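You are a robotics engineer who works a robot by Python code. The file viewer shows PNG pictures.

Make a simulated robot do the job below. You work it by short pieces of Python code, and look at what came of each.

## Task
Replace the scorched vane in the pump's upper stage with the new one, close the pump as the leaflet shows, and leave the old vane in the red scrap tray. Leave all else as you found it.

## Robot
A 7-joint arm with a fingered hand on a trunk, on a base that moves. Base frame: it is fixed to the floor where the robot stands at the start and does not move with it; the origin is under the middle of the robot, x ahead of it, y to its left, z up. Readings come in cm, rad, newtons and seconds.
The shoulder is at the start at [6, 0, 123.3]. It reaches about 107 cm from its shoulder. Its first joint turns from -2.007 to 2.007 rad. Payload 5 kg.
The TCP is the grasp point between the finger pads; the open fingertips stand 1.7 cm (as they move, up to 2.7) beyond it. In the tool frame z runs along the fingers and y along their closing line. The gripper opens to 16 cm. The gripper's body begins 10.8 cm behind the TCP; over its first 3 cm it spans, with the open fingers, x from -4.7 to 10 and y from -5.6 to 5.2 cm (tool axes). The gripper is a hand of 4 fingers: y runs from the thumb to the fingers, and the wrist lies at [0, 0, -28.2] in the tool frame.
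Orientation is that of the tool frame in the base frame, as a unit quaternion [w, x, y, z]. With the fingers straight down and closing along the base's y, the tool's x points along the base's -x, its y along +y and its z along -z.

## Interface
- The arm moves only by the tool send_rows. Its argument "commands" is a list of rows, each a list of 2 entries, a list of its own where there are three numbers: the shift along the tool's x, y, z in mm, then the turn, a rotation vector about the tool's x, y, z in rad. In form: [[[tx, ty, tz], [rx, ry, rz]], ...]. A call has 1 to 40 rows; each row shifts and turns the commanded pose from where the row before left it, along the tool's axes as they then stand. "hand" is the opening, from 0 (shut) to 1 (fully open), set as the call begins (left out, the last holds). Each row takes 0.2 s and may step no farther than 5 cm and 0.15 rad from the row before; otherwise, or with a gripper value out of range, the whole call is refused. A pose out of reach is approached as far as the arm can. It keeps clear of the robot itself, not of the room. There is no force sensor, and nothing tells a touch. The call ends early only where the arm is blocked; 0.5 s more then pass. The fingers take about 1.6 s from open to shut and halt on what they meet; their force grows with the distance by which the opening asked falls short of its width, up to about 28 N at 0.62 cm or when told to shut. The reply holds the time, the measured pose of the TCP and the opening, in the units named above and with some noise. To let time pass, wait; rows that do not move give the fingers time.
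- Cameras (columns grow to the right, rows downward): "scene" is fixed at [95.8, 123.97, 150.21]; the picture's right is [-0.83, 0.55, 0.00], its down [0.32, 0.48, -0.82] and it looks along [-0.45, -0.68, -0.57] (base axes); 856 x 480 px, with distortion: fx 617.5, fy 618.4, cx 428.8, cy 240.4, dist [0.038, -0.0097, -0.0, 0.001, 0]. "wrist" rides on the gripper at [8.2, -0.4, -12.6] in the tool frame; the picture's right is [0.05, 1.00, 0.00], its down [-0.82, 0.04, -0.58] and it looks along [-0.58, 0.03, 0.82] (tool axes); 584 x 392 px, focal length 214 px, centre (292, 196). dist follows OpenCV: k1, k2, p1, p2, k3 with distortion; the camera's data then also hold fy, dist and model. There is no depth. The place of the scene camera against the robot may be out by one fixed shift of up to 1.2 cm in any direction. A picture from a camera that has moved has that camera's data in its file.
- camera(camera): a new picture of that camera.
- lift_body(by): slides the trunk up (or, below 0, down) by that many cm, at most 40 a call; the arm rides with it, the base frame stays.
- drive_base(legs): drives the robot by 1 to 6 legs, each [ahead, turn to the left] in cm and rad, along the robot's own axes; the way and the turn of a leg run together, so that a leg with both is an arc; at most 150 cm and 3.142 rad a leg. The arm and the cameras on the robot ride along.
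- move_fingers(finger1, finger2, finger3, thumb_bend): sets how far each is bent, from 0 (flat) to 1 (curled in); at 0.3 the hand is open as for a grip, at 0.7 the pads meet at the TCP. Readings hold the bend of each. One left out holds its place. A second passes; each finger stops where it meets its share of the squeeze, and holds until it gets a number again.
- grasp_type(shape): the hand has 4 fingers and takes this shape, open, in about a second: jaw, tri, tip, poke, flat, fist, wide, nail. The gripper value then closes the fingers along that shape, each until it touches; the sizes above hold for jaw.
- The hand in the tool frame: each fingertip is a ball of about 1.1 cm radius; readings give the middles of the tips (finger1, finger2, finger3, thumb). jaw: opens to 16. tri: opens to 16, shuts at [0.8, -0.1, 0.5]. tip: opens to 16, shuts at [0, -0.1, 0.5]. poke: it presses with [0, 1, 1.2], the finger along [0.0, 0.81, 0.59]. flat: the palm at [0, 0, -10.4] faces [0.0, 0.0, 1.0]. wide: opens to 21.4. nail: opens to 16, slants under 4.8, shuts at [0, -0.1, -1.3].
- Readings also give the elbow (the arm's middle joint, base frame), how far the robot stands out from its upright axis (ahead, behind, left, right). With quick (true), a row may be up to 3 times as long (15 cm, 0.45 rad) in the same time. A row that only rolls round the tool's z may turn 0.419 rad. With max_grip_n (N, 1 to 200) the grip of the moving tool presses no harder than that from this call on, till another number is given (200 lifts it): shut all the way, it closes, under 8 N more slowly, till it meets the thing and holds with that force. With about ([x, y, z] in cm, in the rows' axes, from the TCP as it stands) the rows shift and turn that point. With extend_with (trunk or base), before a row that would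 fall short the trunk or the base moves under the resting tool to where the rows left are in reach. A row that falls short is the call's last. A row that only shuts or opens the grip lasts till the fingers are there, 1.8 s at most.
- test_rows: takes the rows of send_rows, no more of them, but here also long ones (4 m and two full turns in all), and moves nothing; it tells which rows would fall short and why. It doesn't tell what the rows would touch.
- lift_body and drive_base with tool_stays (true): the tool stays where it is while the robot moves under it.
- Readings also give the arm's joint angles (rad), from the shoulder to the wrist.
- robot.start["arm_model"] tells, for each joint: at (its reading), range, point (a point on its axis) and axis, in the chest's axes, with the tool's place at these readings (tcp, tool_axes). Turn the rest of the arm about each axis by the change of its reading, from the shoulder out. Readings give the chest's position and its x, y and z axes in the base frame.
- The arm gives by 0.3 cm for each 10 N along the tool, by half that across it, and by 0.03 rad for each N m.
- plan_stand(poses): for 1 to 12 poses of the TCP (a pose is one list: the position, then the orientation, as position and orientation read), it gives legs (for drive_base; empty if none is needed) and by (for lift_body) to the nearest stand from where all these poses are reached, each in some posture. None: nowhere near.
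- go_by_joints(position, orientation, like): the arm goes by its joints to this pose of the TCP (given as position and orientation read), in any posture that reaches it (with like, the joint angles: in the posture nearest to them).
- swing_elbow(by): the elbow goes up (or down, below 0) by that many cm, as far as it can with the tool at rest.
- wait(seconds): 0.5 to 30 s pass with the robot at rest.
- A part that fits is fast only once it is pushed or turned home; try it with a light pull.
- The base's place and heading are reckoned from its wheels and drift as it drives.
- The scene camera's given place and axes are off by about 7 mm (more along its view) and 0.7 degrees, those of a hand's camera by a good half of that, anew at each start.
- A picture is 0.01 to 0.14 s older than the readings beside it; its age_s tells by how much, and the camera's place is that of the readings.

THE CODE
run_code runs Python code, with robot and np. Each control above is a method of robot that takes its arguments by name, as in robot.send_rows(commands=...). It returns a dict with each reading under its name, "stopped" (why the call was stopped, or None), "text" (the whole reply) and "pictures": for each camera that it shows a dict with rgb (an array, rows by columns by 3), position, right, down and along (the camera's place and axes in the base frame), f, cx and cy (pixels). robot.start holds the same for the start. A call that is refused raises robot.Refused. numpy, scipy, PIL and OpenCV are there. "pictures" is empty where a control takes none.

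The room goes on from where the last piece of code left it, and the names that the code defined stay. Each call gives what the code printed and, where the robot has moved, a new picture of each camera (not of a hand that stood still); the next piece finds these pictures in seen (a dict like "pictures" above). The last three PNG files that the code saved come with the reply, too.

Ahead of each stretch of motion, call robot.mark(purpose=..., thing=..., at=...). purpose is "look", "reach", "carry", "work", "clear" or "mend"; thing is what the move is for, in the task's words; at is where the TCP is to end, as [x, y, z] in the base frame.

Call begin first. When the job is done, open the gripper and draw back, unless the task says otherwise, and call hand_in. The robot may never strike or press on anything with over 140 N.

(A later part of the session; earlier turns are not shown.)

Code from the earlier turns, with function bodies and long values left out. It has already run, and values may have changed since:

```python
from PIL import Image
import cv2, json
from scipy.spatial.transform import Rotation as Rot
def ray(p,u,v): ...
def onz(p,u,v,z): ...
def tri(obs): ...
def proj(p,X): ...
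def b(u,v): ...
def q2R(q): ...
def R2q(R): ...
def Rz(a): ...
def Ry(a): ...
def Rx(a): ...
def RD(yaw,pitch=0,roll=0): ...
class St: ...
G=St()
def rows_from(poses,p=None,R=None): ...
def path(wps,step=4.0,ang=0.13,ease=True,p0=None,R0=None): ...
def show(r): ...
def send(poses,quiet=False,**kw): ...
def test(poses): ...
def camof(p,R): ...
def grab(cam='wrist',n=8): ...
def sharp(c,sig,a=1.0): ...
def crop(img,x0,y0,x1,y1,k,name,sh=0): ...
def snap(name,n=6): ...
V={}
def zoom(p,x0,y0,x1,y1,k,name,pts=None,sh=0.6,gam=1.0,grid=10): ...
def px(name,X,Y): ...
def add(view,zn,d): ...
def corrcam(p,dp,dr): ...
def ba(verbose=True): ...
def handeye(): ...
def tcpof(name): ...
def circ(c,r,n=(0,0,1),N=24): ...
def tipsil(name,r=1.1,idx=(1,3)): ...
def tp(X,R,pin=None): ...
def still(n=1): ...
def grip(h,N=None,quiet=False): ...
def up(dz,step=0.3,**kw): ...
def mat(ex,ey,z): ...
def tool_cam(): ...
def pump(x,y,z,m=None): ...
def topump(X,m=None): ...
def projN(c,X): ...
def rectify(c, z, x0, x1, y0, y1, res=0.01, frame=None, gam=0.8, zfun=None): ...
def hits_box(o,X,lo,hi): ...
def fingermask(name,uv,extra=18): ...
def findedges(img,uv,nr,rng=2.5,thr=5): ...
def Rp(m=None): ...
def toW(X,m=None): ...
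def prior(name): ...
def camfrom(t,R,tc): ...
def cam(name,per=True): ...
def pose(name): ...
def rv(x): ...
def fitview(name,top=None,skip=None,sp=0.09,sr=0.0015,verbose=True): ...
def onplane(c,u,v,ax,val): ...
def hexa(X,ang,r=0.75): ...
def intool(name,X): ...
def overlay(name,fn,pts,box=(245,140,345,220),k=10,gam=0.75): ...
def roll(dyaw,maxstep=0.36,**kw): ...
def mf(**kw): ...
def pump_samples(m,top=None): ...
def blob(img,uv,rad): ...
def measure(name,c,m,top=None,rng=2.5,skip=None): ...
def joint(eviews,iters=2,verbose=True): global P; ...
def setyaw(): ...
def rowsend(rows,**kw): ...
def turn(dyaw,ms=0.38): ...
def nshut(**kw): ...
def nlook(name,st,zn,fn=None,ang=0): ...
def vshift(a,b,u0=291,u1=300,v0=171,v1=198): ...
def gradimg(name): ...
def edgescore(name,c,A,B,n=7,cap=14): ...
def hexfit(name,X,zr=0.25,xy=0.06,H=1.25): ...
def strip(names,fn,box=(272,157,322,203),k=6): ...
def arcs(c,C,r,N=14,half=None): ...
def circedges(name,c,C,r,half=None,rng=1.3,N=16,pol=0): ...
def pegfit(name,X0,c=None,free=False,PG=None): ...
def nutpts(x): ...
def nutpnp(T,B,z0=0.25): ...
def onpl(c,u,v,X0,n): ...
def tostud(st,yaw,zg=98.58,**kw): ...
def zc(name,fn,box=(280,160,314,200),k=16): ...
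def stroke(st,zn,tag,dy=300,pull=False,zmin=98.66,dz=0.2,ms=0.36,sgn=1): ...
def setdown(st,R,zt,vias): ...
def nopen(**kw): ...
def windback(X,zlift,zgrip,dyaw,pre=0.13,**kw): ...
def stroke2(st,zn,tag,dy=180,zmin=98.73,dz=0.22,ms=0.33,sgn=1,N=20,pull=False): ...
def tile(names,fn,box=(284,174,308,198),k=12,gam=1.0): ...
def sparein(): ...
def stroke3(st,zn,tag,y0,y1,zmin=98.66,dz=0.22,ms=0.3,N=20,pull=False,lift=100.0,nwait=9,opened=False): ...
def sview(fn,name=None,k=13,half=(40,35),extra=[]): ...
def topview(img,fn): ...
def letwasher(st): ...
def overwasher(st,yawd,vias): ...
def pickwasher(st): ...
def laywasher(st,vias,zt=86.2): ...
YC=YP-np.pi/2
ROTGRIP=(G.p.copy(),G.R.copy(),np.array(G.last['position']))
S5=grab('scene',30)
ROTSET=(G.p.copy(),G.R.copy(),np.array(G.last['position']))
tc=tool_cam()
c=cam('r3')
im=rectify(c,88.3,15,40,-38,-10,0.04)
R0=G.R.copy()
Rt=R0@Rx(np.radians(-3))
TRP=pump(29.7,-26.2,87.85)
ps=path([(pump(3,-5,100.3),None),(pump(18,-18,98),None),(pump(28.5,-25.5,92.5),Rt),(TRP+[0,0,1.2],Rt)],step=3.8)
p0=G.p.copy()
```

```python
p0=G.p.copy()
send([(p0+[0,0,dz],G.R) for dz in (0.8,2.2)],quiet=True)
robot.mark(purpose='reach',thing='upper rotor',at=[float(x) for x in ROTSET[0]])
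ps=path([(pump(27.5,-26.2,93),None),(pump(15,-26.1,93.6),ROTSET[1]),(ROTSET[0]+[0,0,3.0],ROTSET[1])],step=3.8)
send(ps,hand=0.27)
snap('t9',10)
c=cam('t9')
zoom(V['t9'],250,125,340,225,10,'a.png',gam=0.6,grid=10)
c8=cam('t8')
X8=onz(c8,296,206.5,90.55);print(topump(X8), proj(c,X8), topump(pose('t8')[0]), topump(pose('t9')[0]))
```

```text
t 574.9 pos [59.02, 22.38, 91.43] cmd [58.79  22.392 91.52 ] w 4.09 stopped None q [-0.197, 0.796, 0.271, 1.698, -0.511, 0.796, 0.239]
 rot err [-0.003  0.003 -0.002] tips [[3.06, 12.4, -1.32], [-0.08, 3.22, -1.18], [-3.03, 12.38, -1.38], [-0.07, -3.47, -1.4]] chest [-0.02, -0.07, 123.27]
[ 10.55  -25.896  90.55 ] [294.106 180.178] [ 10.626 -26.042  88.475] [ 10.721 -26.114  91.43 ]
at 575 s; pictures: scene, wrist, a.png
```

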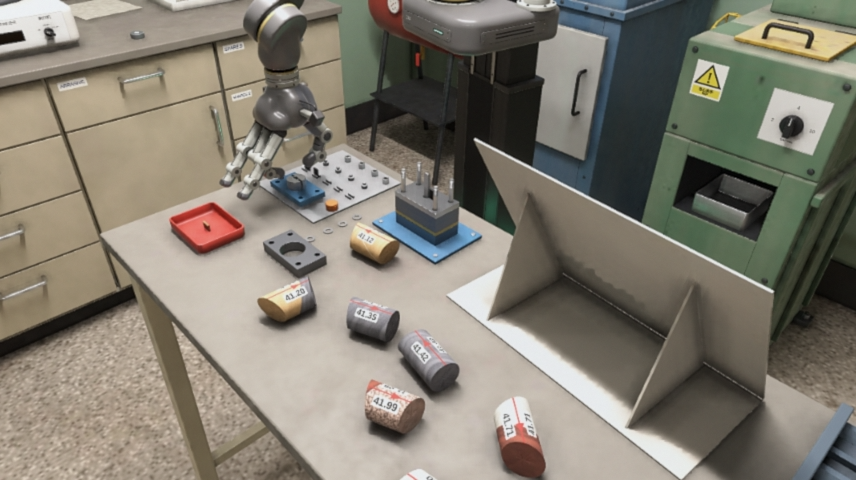

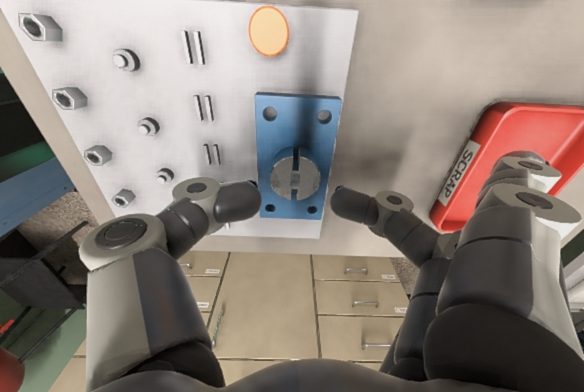

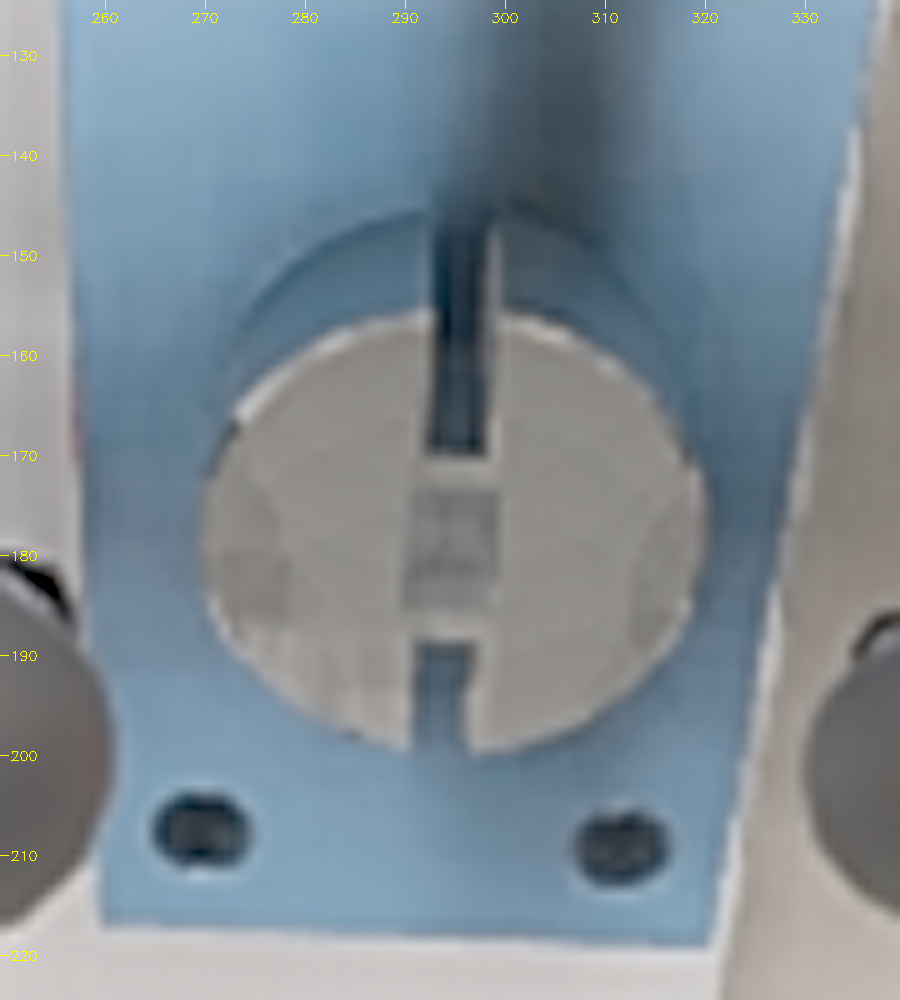

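```python
p0=ROTSET[0].copy()
send([(np.r_[p0[:2],z],G.R) for z in (90.4,89.4,88.85,88.62)])
snap('ta',10)
zoom(V['ta'],250,145,340,245,10,'a.png',gam=0.6,grid=10)
```

```text
t 576.0 pos [58.89, 22.47, 88.55] cmd [58.79  22.392 88.62 ] w 4.12 stopped None q [-0.208, 0.848, 0.255, 1.689, -0.511, 0.747, 0.264]
 rot err [-0.002  0.001 -0.002] tips [[3.06, 12.4, -1.32], [-0.08, 3.22, -1.18], [-3.03, 12.38, -1.38], [-0.07, -3.47, -1.4]] chest [-0.02, -0.07, 123.27]
at 576 s; pictures: scene, wrist, a.png
```

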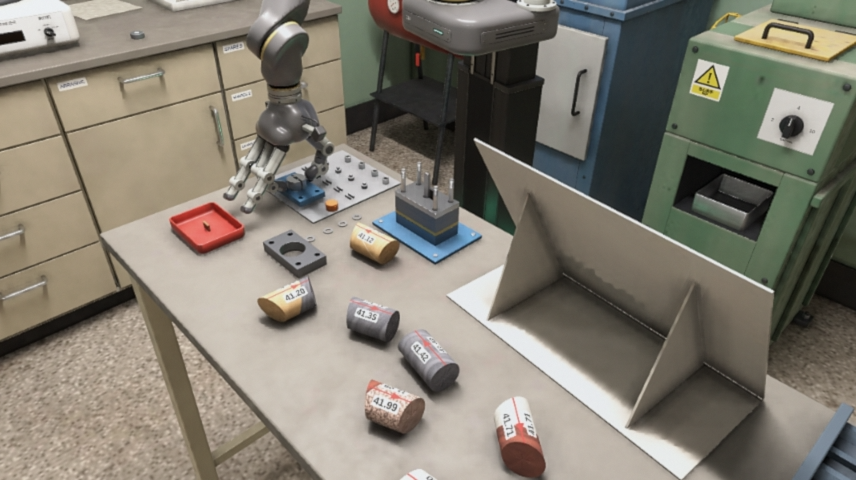

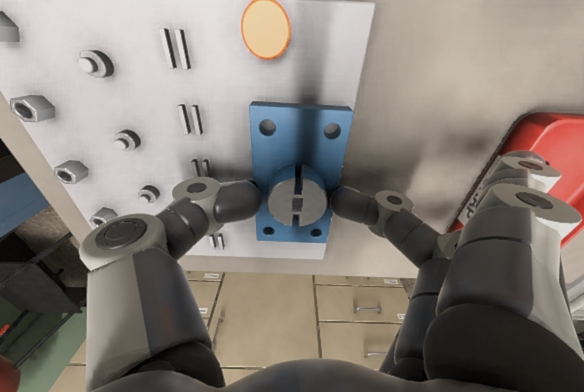

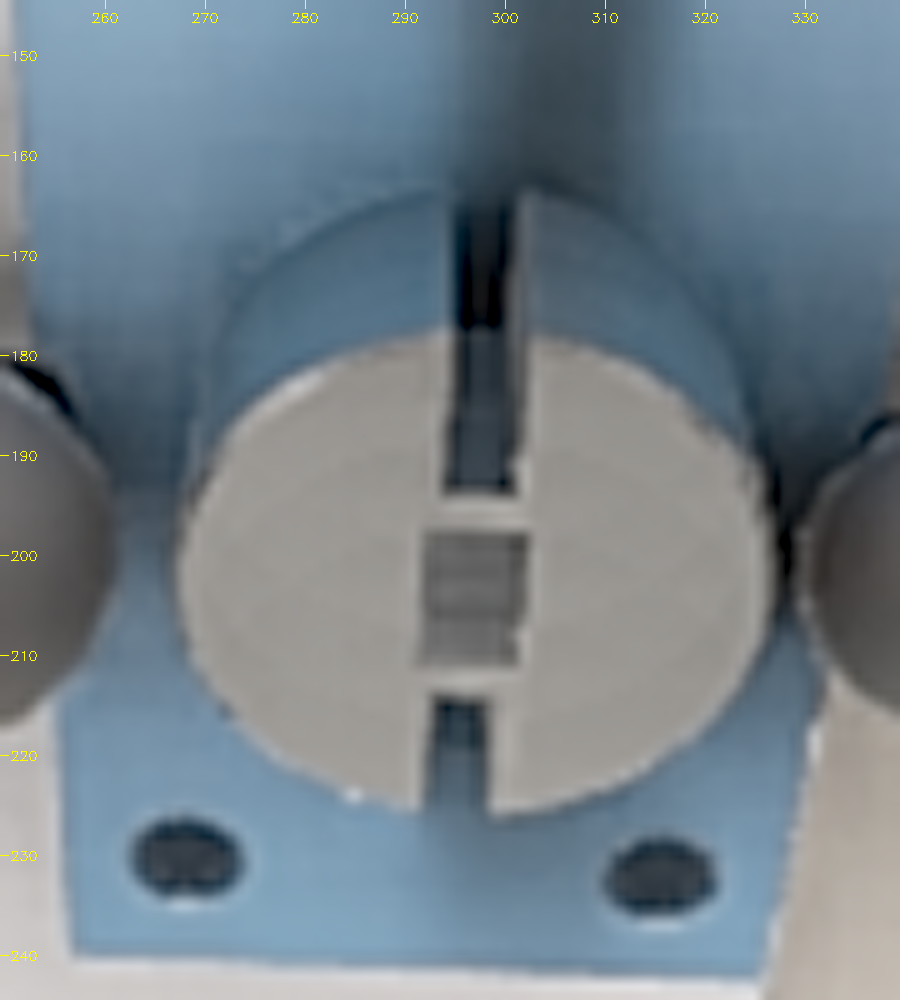

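```python
send(still(7),hand=0,max_grip_n=14)
snap('tb',10)
robot.mark(purpose='carry',thing='upper rotor',at=[float(x) for x in ROTGRIP[0]])
p0=G.p.copy()
ps=[(p0+[0,0,dz],G.R) for dz in (0.4,1.3)]
T=ROTGRIP[0]+[0,0,5.3]
ps+=path([(pump(10.0,-25.2,92.5),None),(pump(3.5,-12,99.8),None),(T+[0.1,-0.8,1.2],None),(T,None)],step=3.4,p0=ps[-1][0])
send(ps)
snap('tc',14);fitview('tc',top=93.6)
zoom(V['tc'],250,115,340,235,9,'a.png',gam=0.6,grid=10)
zoom(V['tb'],250,145,340,245,9,'b.png',gam=0.6,grid=10)
S2=sview('c.png','tc',k=14,half=(36,44))
```

```text
t 578.5 pos [58.88, 22.49, 88.57] cmd [58.79  22.392 88.62 ] w 3.14 stopped None q [-0.209, 0.846, 0.255, 1.689, -0.51, 0.745, 0.264]
 rot err [-0.002  0.001 -0.004] tips [[3.01, 9.41, 0.39], [-0.03, 2.66, -1.21], [-3.04, 9.77, 0.2], [0.03, -2.86, -1.4]] chest [-0.02, -0.05, 123.27]
t 581.6 pos [43.92, 46.27, 98.93] cmd [43.9   46.191 98.93 ] w 3.09 stopped None q [-0.653, 0.719, 0.323, 1.607, -0.548, 1.002, 0.639]
 rot err [-0.002  0.001 -0.002] tips [[3.05, 9.36, 0.34], [-0.03, 2.66, -1.21], [-3.04, 9.57, 0.39], [0.03, -2.86, -1.4]] chest [-0.01, 0.0, 123.38]
tc n 126 med 0.11 tcp(pump) [ 0.03  -0.001 99.017] -cmd [0.01  0.062 0.087] -prior [-0.067 -0.01   0.06 ] sd [0.015 0.023 0.032]
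at 582 s; pictures: scene, wrist, a.png, b.png, c.png
```

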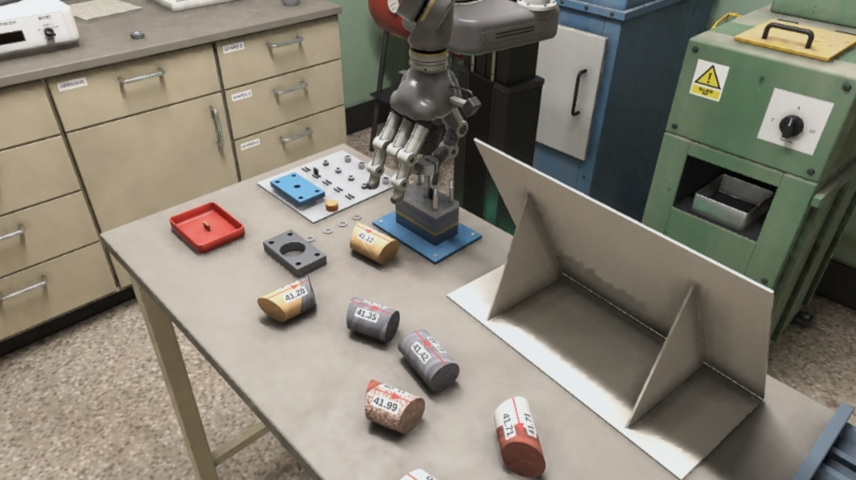

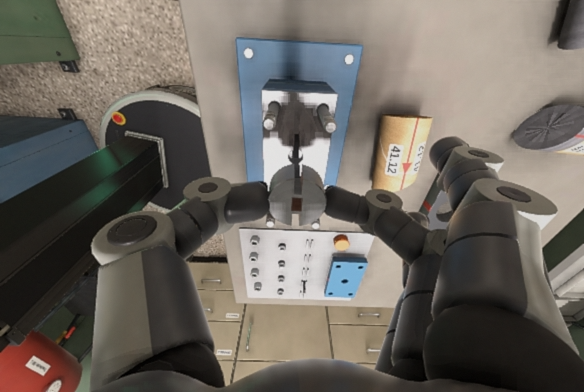

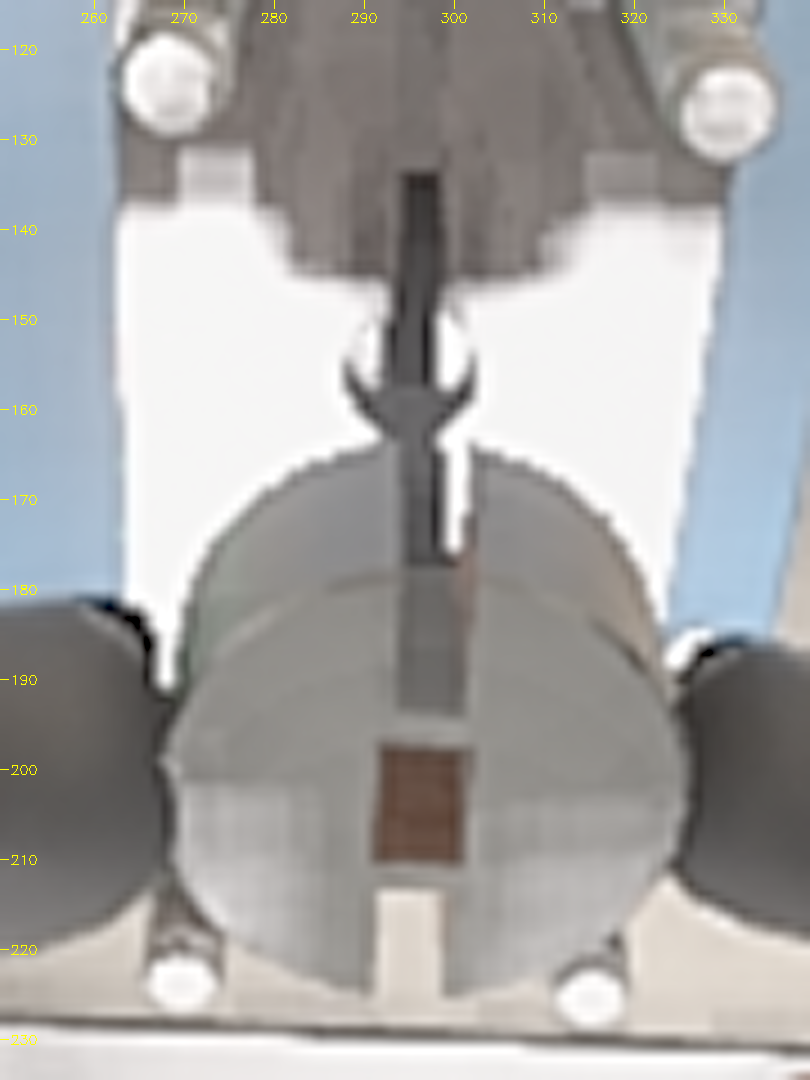

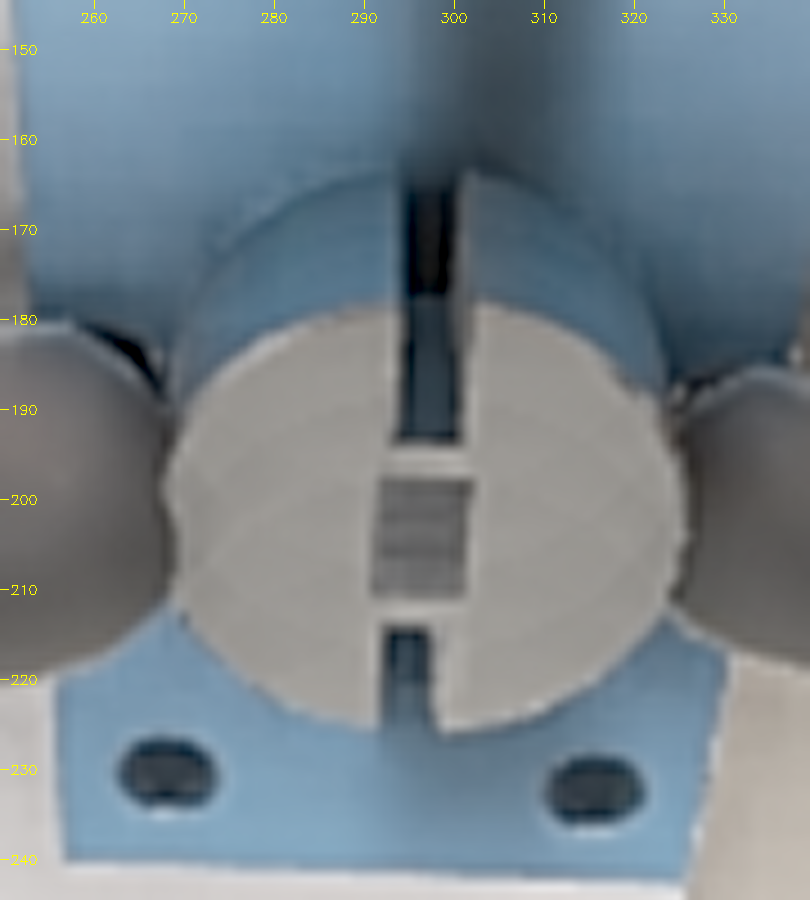

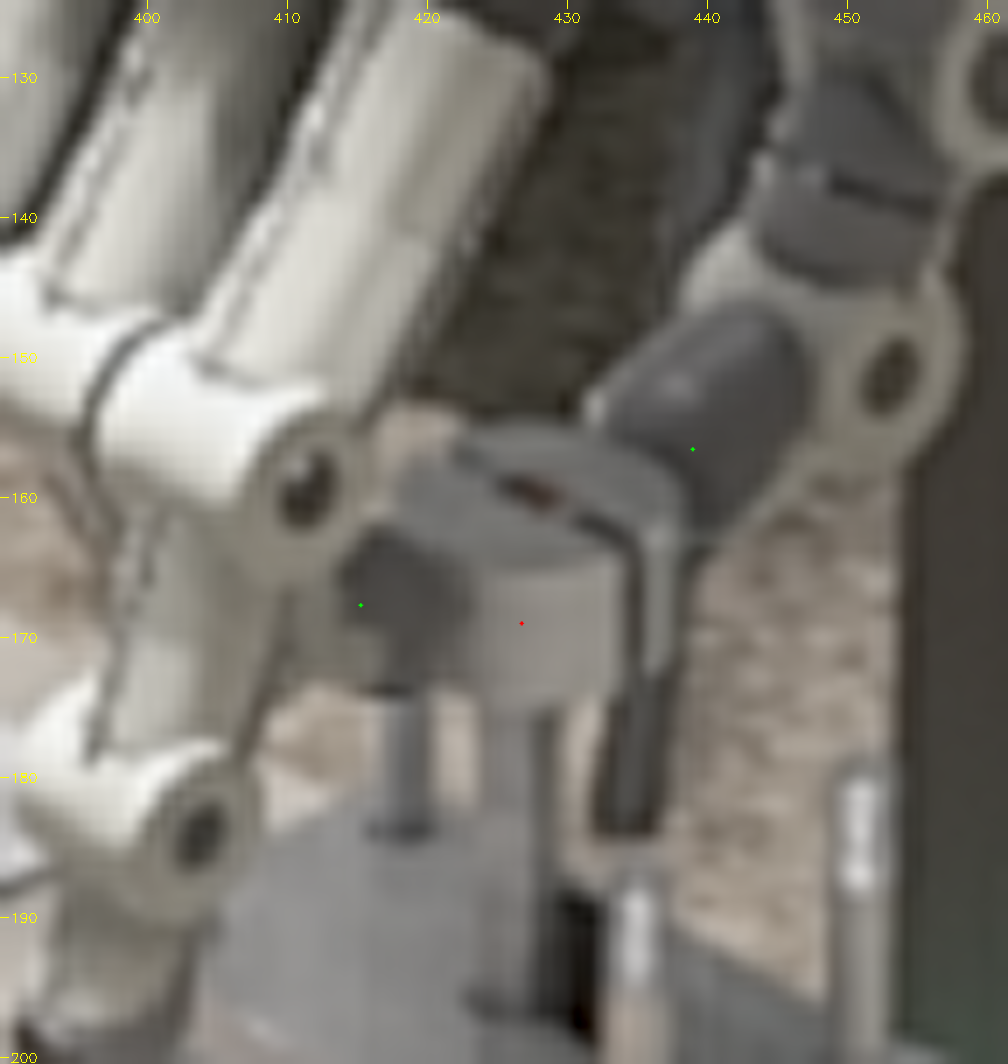

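```python
def tpx(name,u,v,zt):
    X=onz(tool_cam(),u,v,zt);t,R=pose(name);return X,topump(t+R@X)
print('t4 shaft top',topump(onz(cam('t4'),295.8,205,98.35)))
print('t4 hole',tpx('t4',296,205,-1.95))
print('t2 hole',tpx('t2',296.5,205.3,-1.95))
print('t5 hole',tpx('t5',295.9,205.1,-1.95))
print('tc hole',tpx('tc',296.4,203.8,-1.95))
print('t4 slot bottom rim',tpx('t4',297.2,164,0.1))
print('tc slot bottom rim',tpx('tc',297.9,164,0.1))
print('vane top t4',topump(onz(cam('t4'),296.6,155.5,95.6)),topump(onz(cam('t4'),296.4,172.3,95.6)))
print('vane foot t4',topump(onz(cam('t4'),296.7,145,93.6)),'tc',topump(onz(cam('tc'),296.3,133.8,93.6)),'t5',topump(onz(cam('t5'),297.3,134,93.6)))
for n in('t2','t3','t4','t5','tc'):
    t,R=pose(n);print(n,Rot.from_matrix(ROTGRIP[1].T@R).as_rotvec())
```

```text
t4 shaft top [-0.013  0.089 98.35 ]
t4 hole (array([ 0.158, -0.075, -1.95 ]), array([-0.003,  0.126, 98.399]))
t2 hole (array([ 0.137, -0.043, -1.95 ]), array([-0.034,  0.103, 95.649]))
t5 hole (array([ 0.15 , -0.081, -1.95 ]), array([ -0.138,   0.195, 101.069]))
tc hole (array([ 0.25 , -0.056, -1.95 ]), array([ -0.03 ,   0.25 , 100.967]))
t4 slot bottom rim (array([ 1.88 , -0.072,  0.1  ]), array([-0.002,  1.853, 96.353]))
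tc slot bottom rim (array([ 1.883, -0.028,  0.1  ]), array([ 0.001,  1.882, 98.917]))
vane top t4 [-0.044  2.098 95.6  ] [ 0.016  0.847 95.6  ]
vane foot t4 [-0.005  2.04  93.6  ] tc [-0.021  2.031 93.6  ] t5 [-0.032  2.061 93.6  ]
t2 [0.003 0.002 0.003]
t3 [0.004 0.001 0.003]
t4 [0.002 0.002 0.002]
t5 [0.001 0.004 0.001]
tc [-0.002 -0.    -0.001]
at 582 s; pictures: none, as the robot has not moved
```

```python
d=pump(0,-0.06,0)-pump(0,0,0)
B=ROTGRIP[0]+d
send([(B+[0,0,dz],G.R) for dz in (5.0,4.75,4.55,4.35,4.15)])
snap('td',14);fitview('td',top=93.6)
zoom(V['td'],250,120,340,240,9,'a.png',gam=0.6,grid=10)
```

```text
t 582.9 pos [43.95, 46.21, 97.94] cmd [43.911 46.132 97.78 ] w 3.09 stopped None q [-0.654, 0.735, 0.318, 1.613, -0.546, 0.976, 0.649]
 rot err [-0.002  0.001 -0.004] tips [[3.05, 9.36, 0.34], [-0.03, 2.66, -1.21], [-3.04, 9.57, 0.39], [0.03, -2.86, -1.4]] chest [0.01, 0.0, 123.38]
td n 121 med 0.12 tcp(pump) [ 0.027 -0.073 97.91 ] -cmd [0.009 0.049 0.13 ] -prior [-0.054  0.041  0.012] sd [0.014 0.017 0.03 ]
at 583 s; pictures: scene, wrist, a.png
```

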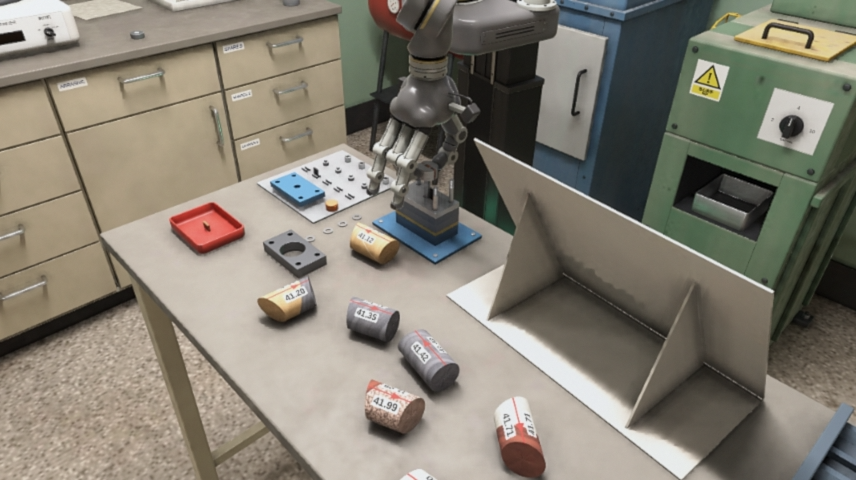

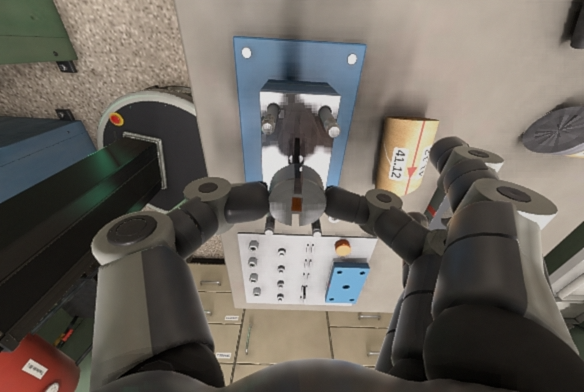

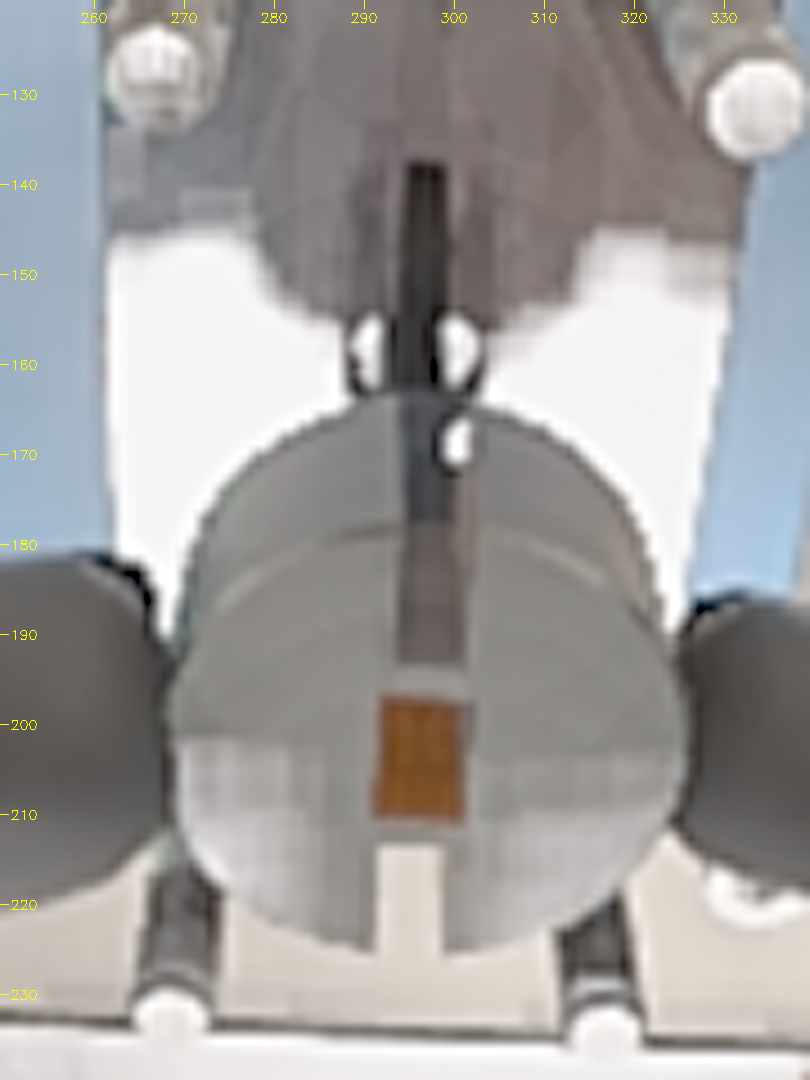

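```python
send([(B+[0,0,dz],G.R) for dz in (3.8,3.3,2.85,2.5,2.3)])
snap('te',20);fitview('te',top=93.6)
zoom(V['te'],275,138,320,215,14,'a.png',gam=0.6,grid=10)
zoom(V['t4'],275,138,320,215,14,'b.png',gam=0.6,grid=10)
g=V['te']['rgbf'].mean(2)
for v in (150,158,162,166,170,174): print(v,g[v,290:305].round().astype(int))
```

```text
t 584.4 pos [43.93, 46.11, 96.06] cmd [43.911 46.132 95.93 ] w 3.09 stopped None q [-0.658, 0.764, 0.311, 1.614, -0.545, 0.939, 0.667]
 rot err [-0.002  0.004 -0.002] tips [[3.05, 9.36, 0.34], [-0.03, 2.66, -1.21], [-3.04, 9.57, 0.39], [0.03, -2.86, -1.4]] chest [0.0, -0.01, 123.38]
te n 124 med 0.12 tcp(pump) [ 0.066 -0.072 96.112] -cmd [0.047 0.057 0.182] -prior [0.054 0.089 0.058] sd [0.013 0.013 0.028]
150 [49 50 59 59 34 13 12 13 11 20 47 56 51 49 49]
158 [33 30 32 38 19  8  8  8  7  9 24 39 33 38 40]
162 [34 33 35 39 19  4  4  5  4  9 33 40 34 32 33]
166 [74 74 76 76 43  7  1  2  2  1 16 43 73 77 76]
170 [74 75 76 76 53 16  0  2  1  2 23 51 71 76 75]
174 [74 74 76 76 53 17  1  2  3 12 32 53 61 74 76]
at 584 s; pictures: scene, wrist, a.png, b.png
```

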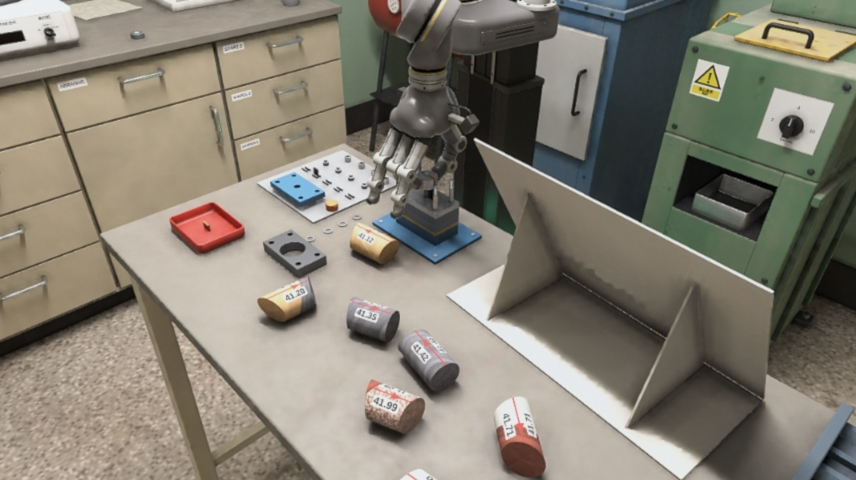

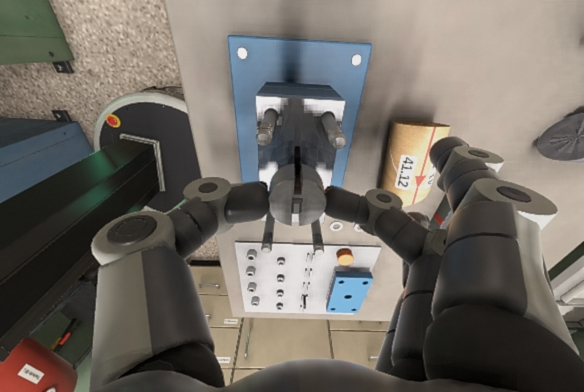

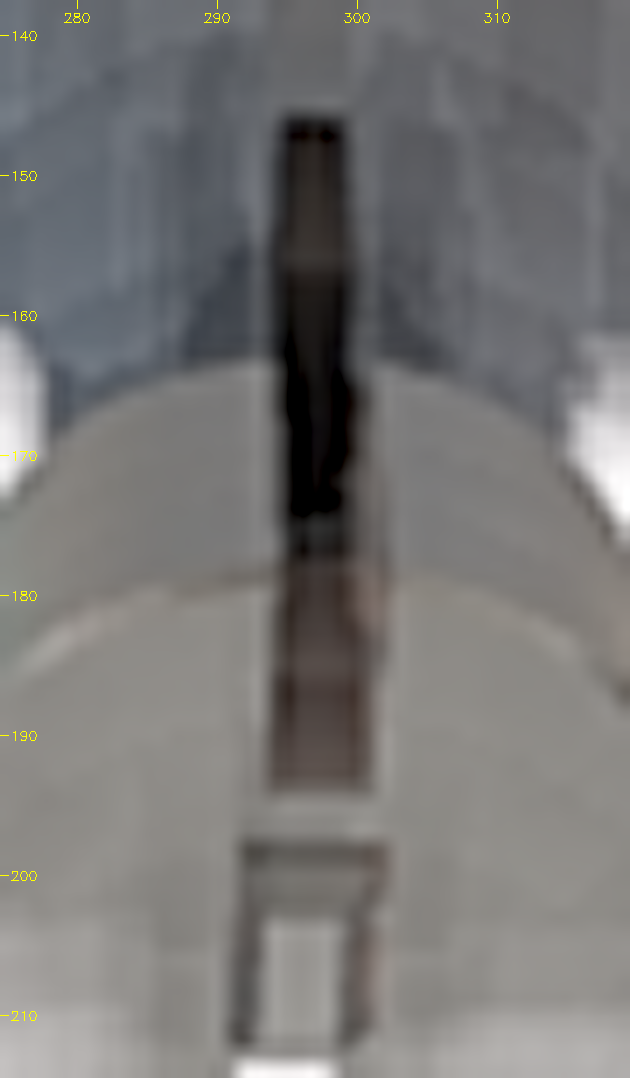

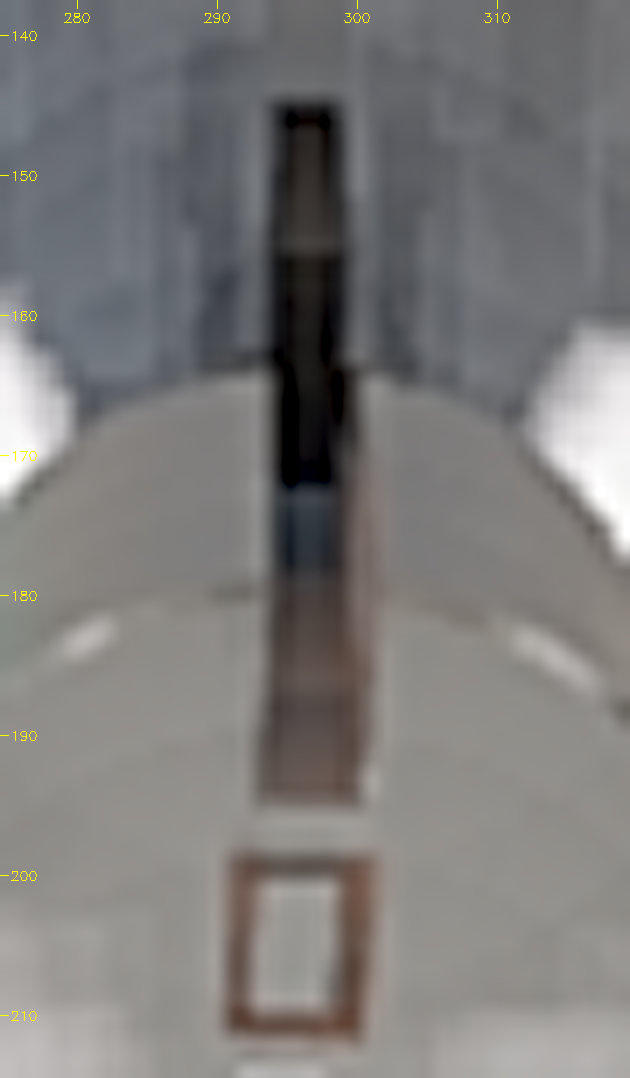

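```python
B=B+pump(-0.05,-0.02,0)-pump(0,0,0)
send([(B+[0,0,dz],G.R) for dz in (2.15,2.0,1.85,1.7,1.55)])
snap('tf',14);fitview('tf',top=93.6)
zoom(V['tf'],265,138,330,230,11,'a.png',gam=0.6,grid=10)
S2=sview('b.png','tf',k=14,half=(36,34))
```

```text
t 585.8 pos [43.86, 46.17, 95.46] cmd [43.865 46.103 95.18 ] w 3.09 stopped None q [-0.663, 0.775, 0.307, 1.618, -0.545, 0.923, 0.677]
 rot err [-0.002  0.001 -0.002] tips [[3.05, 9.36, 0.34], [-0.03, 2.66, -1.21], [-3.04, 9.57, 0.39], [0.03, -2.86, -1.4]] chest [0.02, -0.02, 123.38]
tf n 136 med 0.14 tcp(pump) [-0.016 -0.076 95.343] -cmd [0.012 0.067 0.163] -prior [-0.053  0.038 -0.019] sd [0.014 0.01  0.022]
at 586 s; pictures: scene, wrist, a.png, b.png
```

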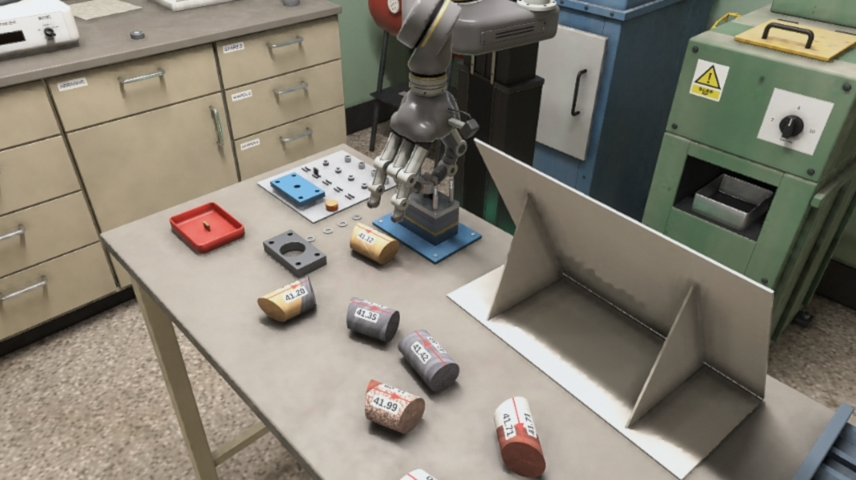

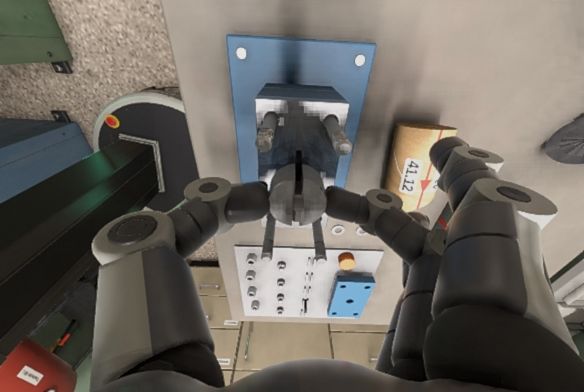

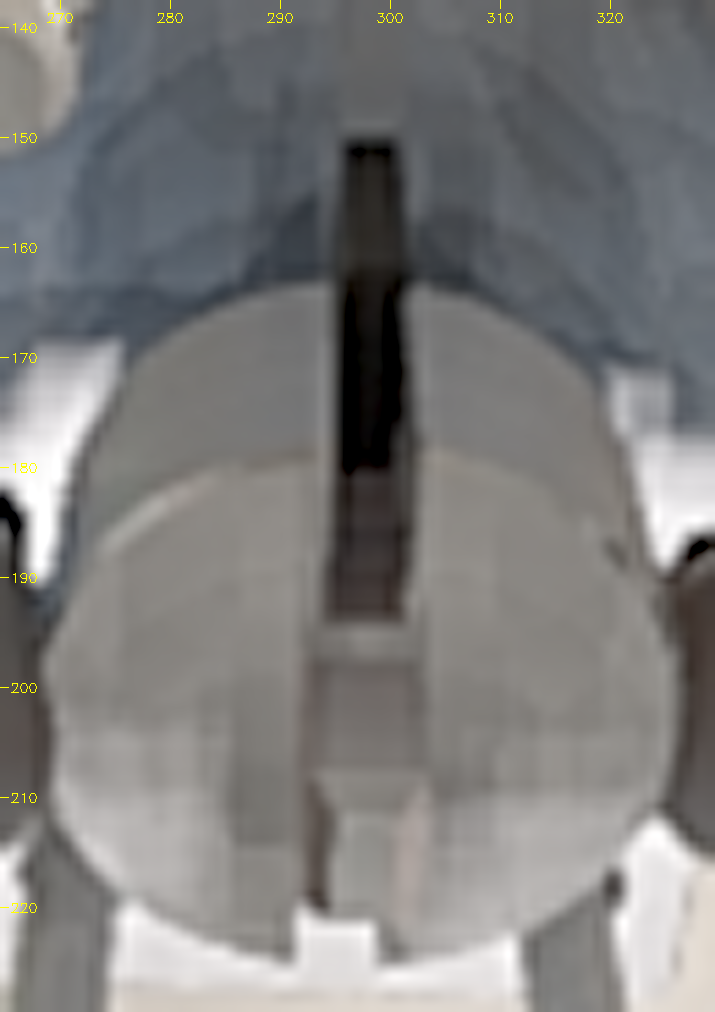

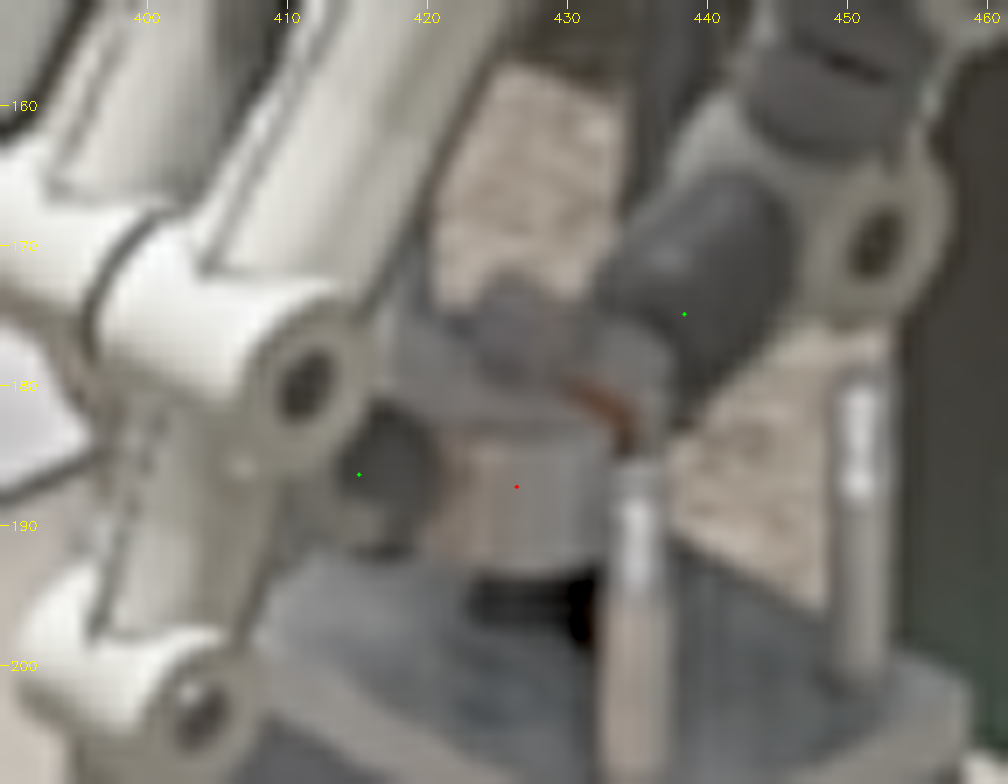

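```python
send([(B+[0,0,dz],G.R) for dz in (1.25,0.9,0.55,0.25,0.05,-0.08)])
snap('tg',14);fitview('tg',top=93.6)
zoom(V['tg'],250,145,340,245,10,'a.png',gam=0.6,grid=10)
```

```text
t 587.3 pos [43.76, 46.18, 93.65] cmd [43.865 46.103 93.55 ] w 3.08 stopped None q [-0.667, 0.801, 0.298, 1.618, -0.545, 0.892, 0.691]
 rot err [-0.002  0.004 -0.002] tips [[3.05, 9.36, 0.34], [-0.03, 2.66, -1.21], [-3.04, 9.57, 0.39], [0.03, -2.86, -1.4]] chest [0.01, 0.01, 123.38]
tg n 116 med 0.13 tcp(pump) [-0.02  -0.1   93.745] -cmd [0.013 0.042 0.195] -prior [-0.013  0.012  0.029] sd [0.013 0.007 0.022]
at 587 s; pictures: scene, wrist, a.png
```

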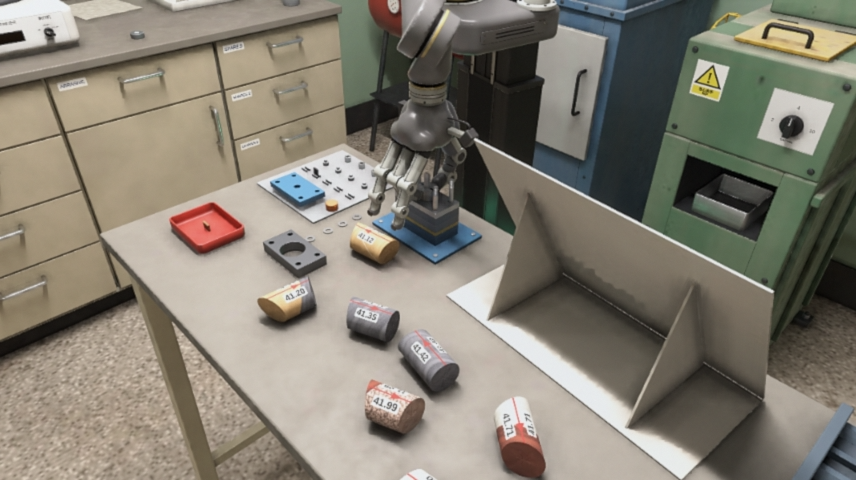

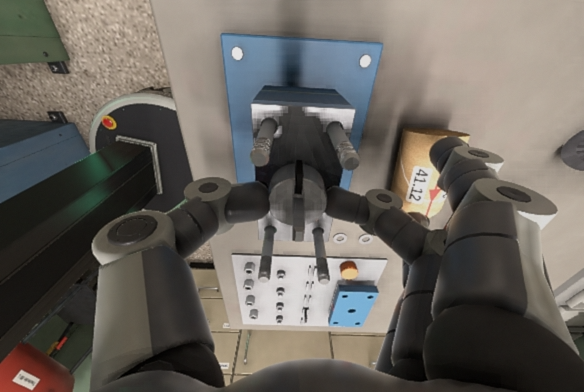

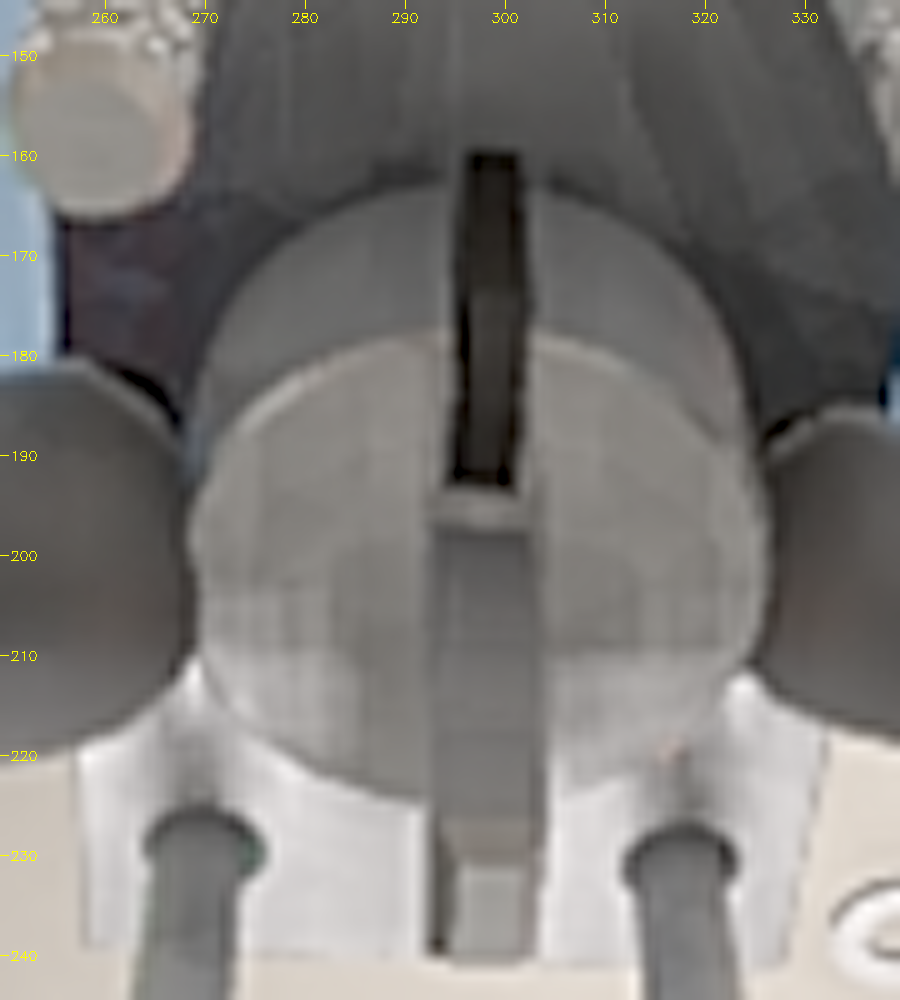

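```python
import os
print([f for f in os.listdir('.')][:100])
print(list(V.keys())[:60])
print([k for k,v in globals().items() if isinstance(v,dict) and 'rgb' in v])
```

```text
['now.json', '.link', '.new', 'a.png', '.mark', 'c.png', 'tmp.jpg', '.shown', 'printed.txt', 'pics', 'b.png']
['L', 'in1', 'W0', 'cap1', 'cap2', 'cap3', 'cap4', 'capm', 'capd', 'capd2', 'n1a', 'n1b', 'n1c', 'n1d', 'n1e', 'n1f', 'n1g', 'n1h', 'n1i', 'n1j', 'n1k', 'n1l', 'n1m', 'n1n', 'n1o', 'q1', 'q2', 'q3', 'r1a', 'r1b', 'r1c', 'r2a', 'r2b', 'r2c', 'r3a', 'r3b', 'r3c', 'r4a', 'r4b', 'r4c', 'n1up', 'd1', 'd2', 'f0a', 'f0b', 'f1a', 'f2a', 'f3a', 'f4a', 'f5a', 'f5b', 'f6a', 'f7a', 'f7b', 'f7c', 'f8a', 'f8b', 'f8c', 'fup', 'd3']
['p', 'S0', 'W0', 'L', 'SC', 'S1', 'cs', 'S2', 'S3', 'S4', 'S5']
at 587 s; pictures: none, as the robot has not moved
```

```python
p=V['L'];print(p['rgb'].shape)
im=cv2.resize(p['rgb'],None,fx=2.4,fy=2.4,interpolation=cv2.INTER_CUBIC);Image.fromarray(im).save('a.png')
p=V['in1']
im=cv2.resize(p['rgb'],None,fx=2.4,fy=2.4,interpolation=cv2.INTER_CUBIC);Image.fromarray(im).save('b.png')
```

```text
(392, 584, 3)
at 587 s; pictures: a.png, b.png
```

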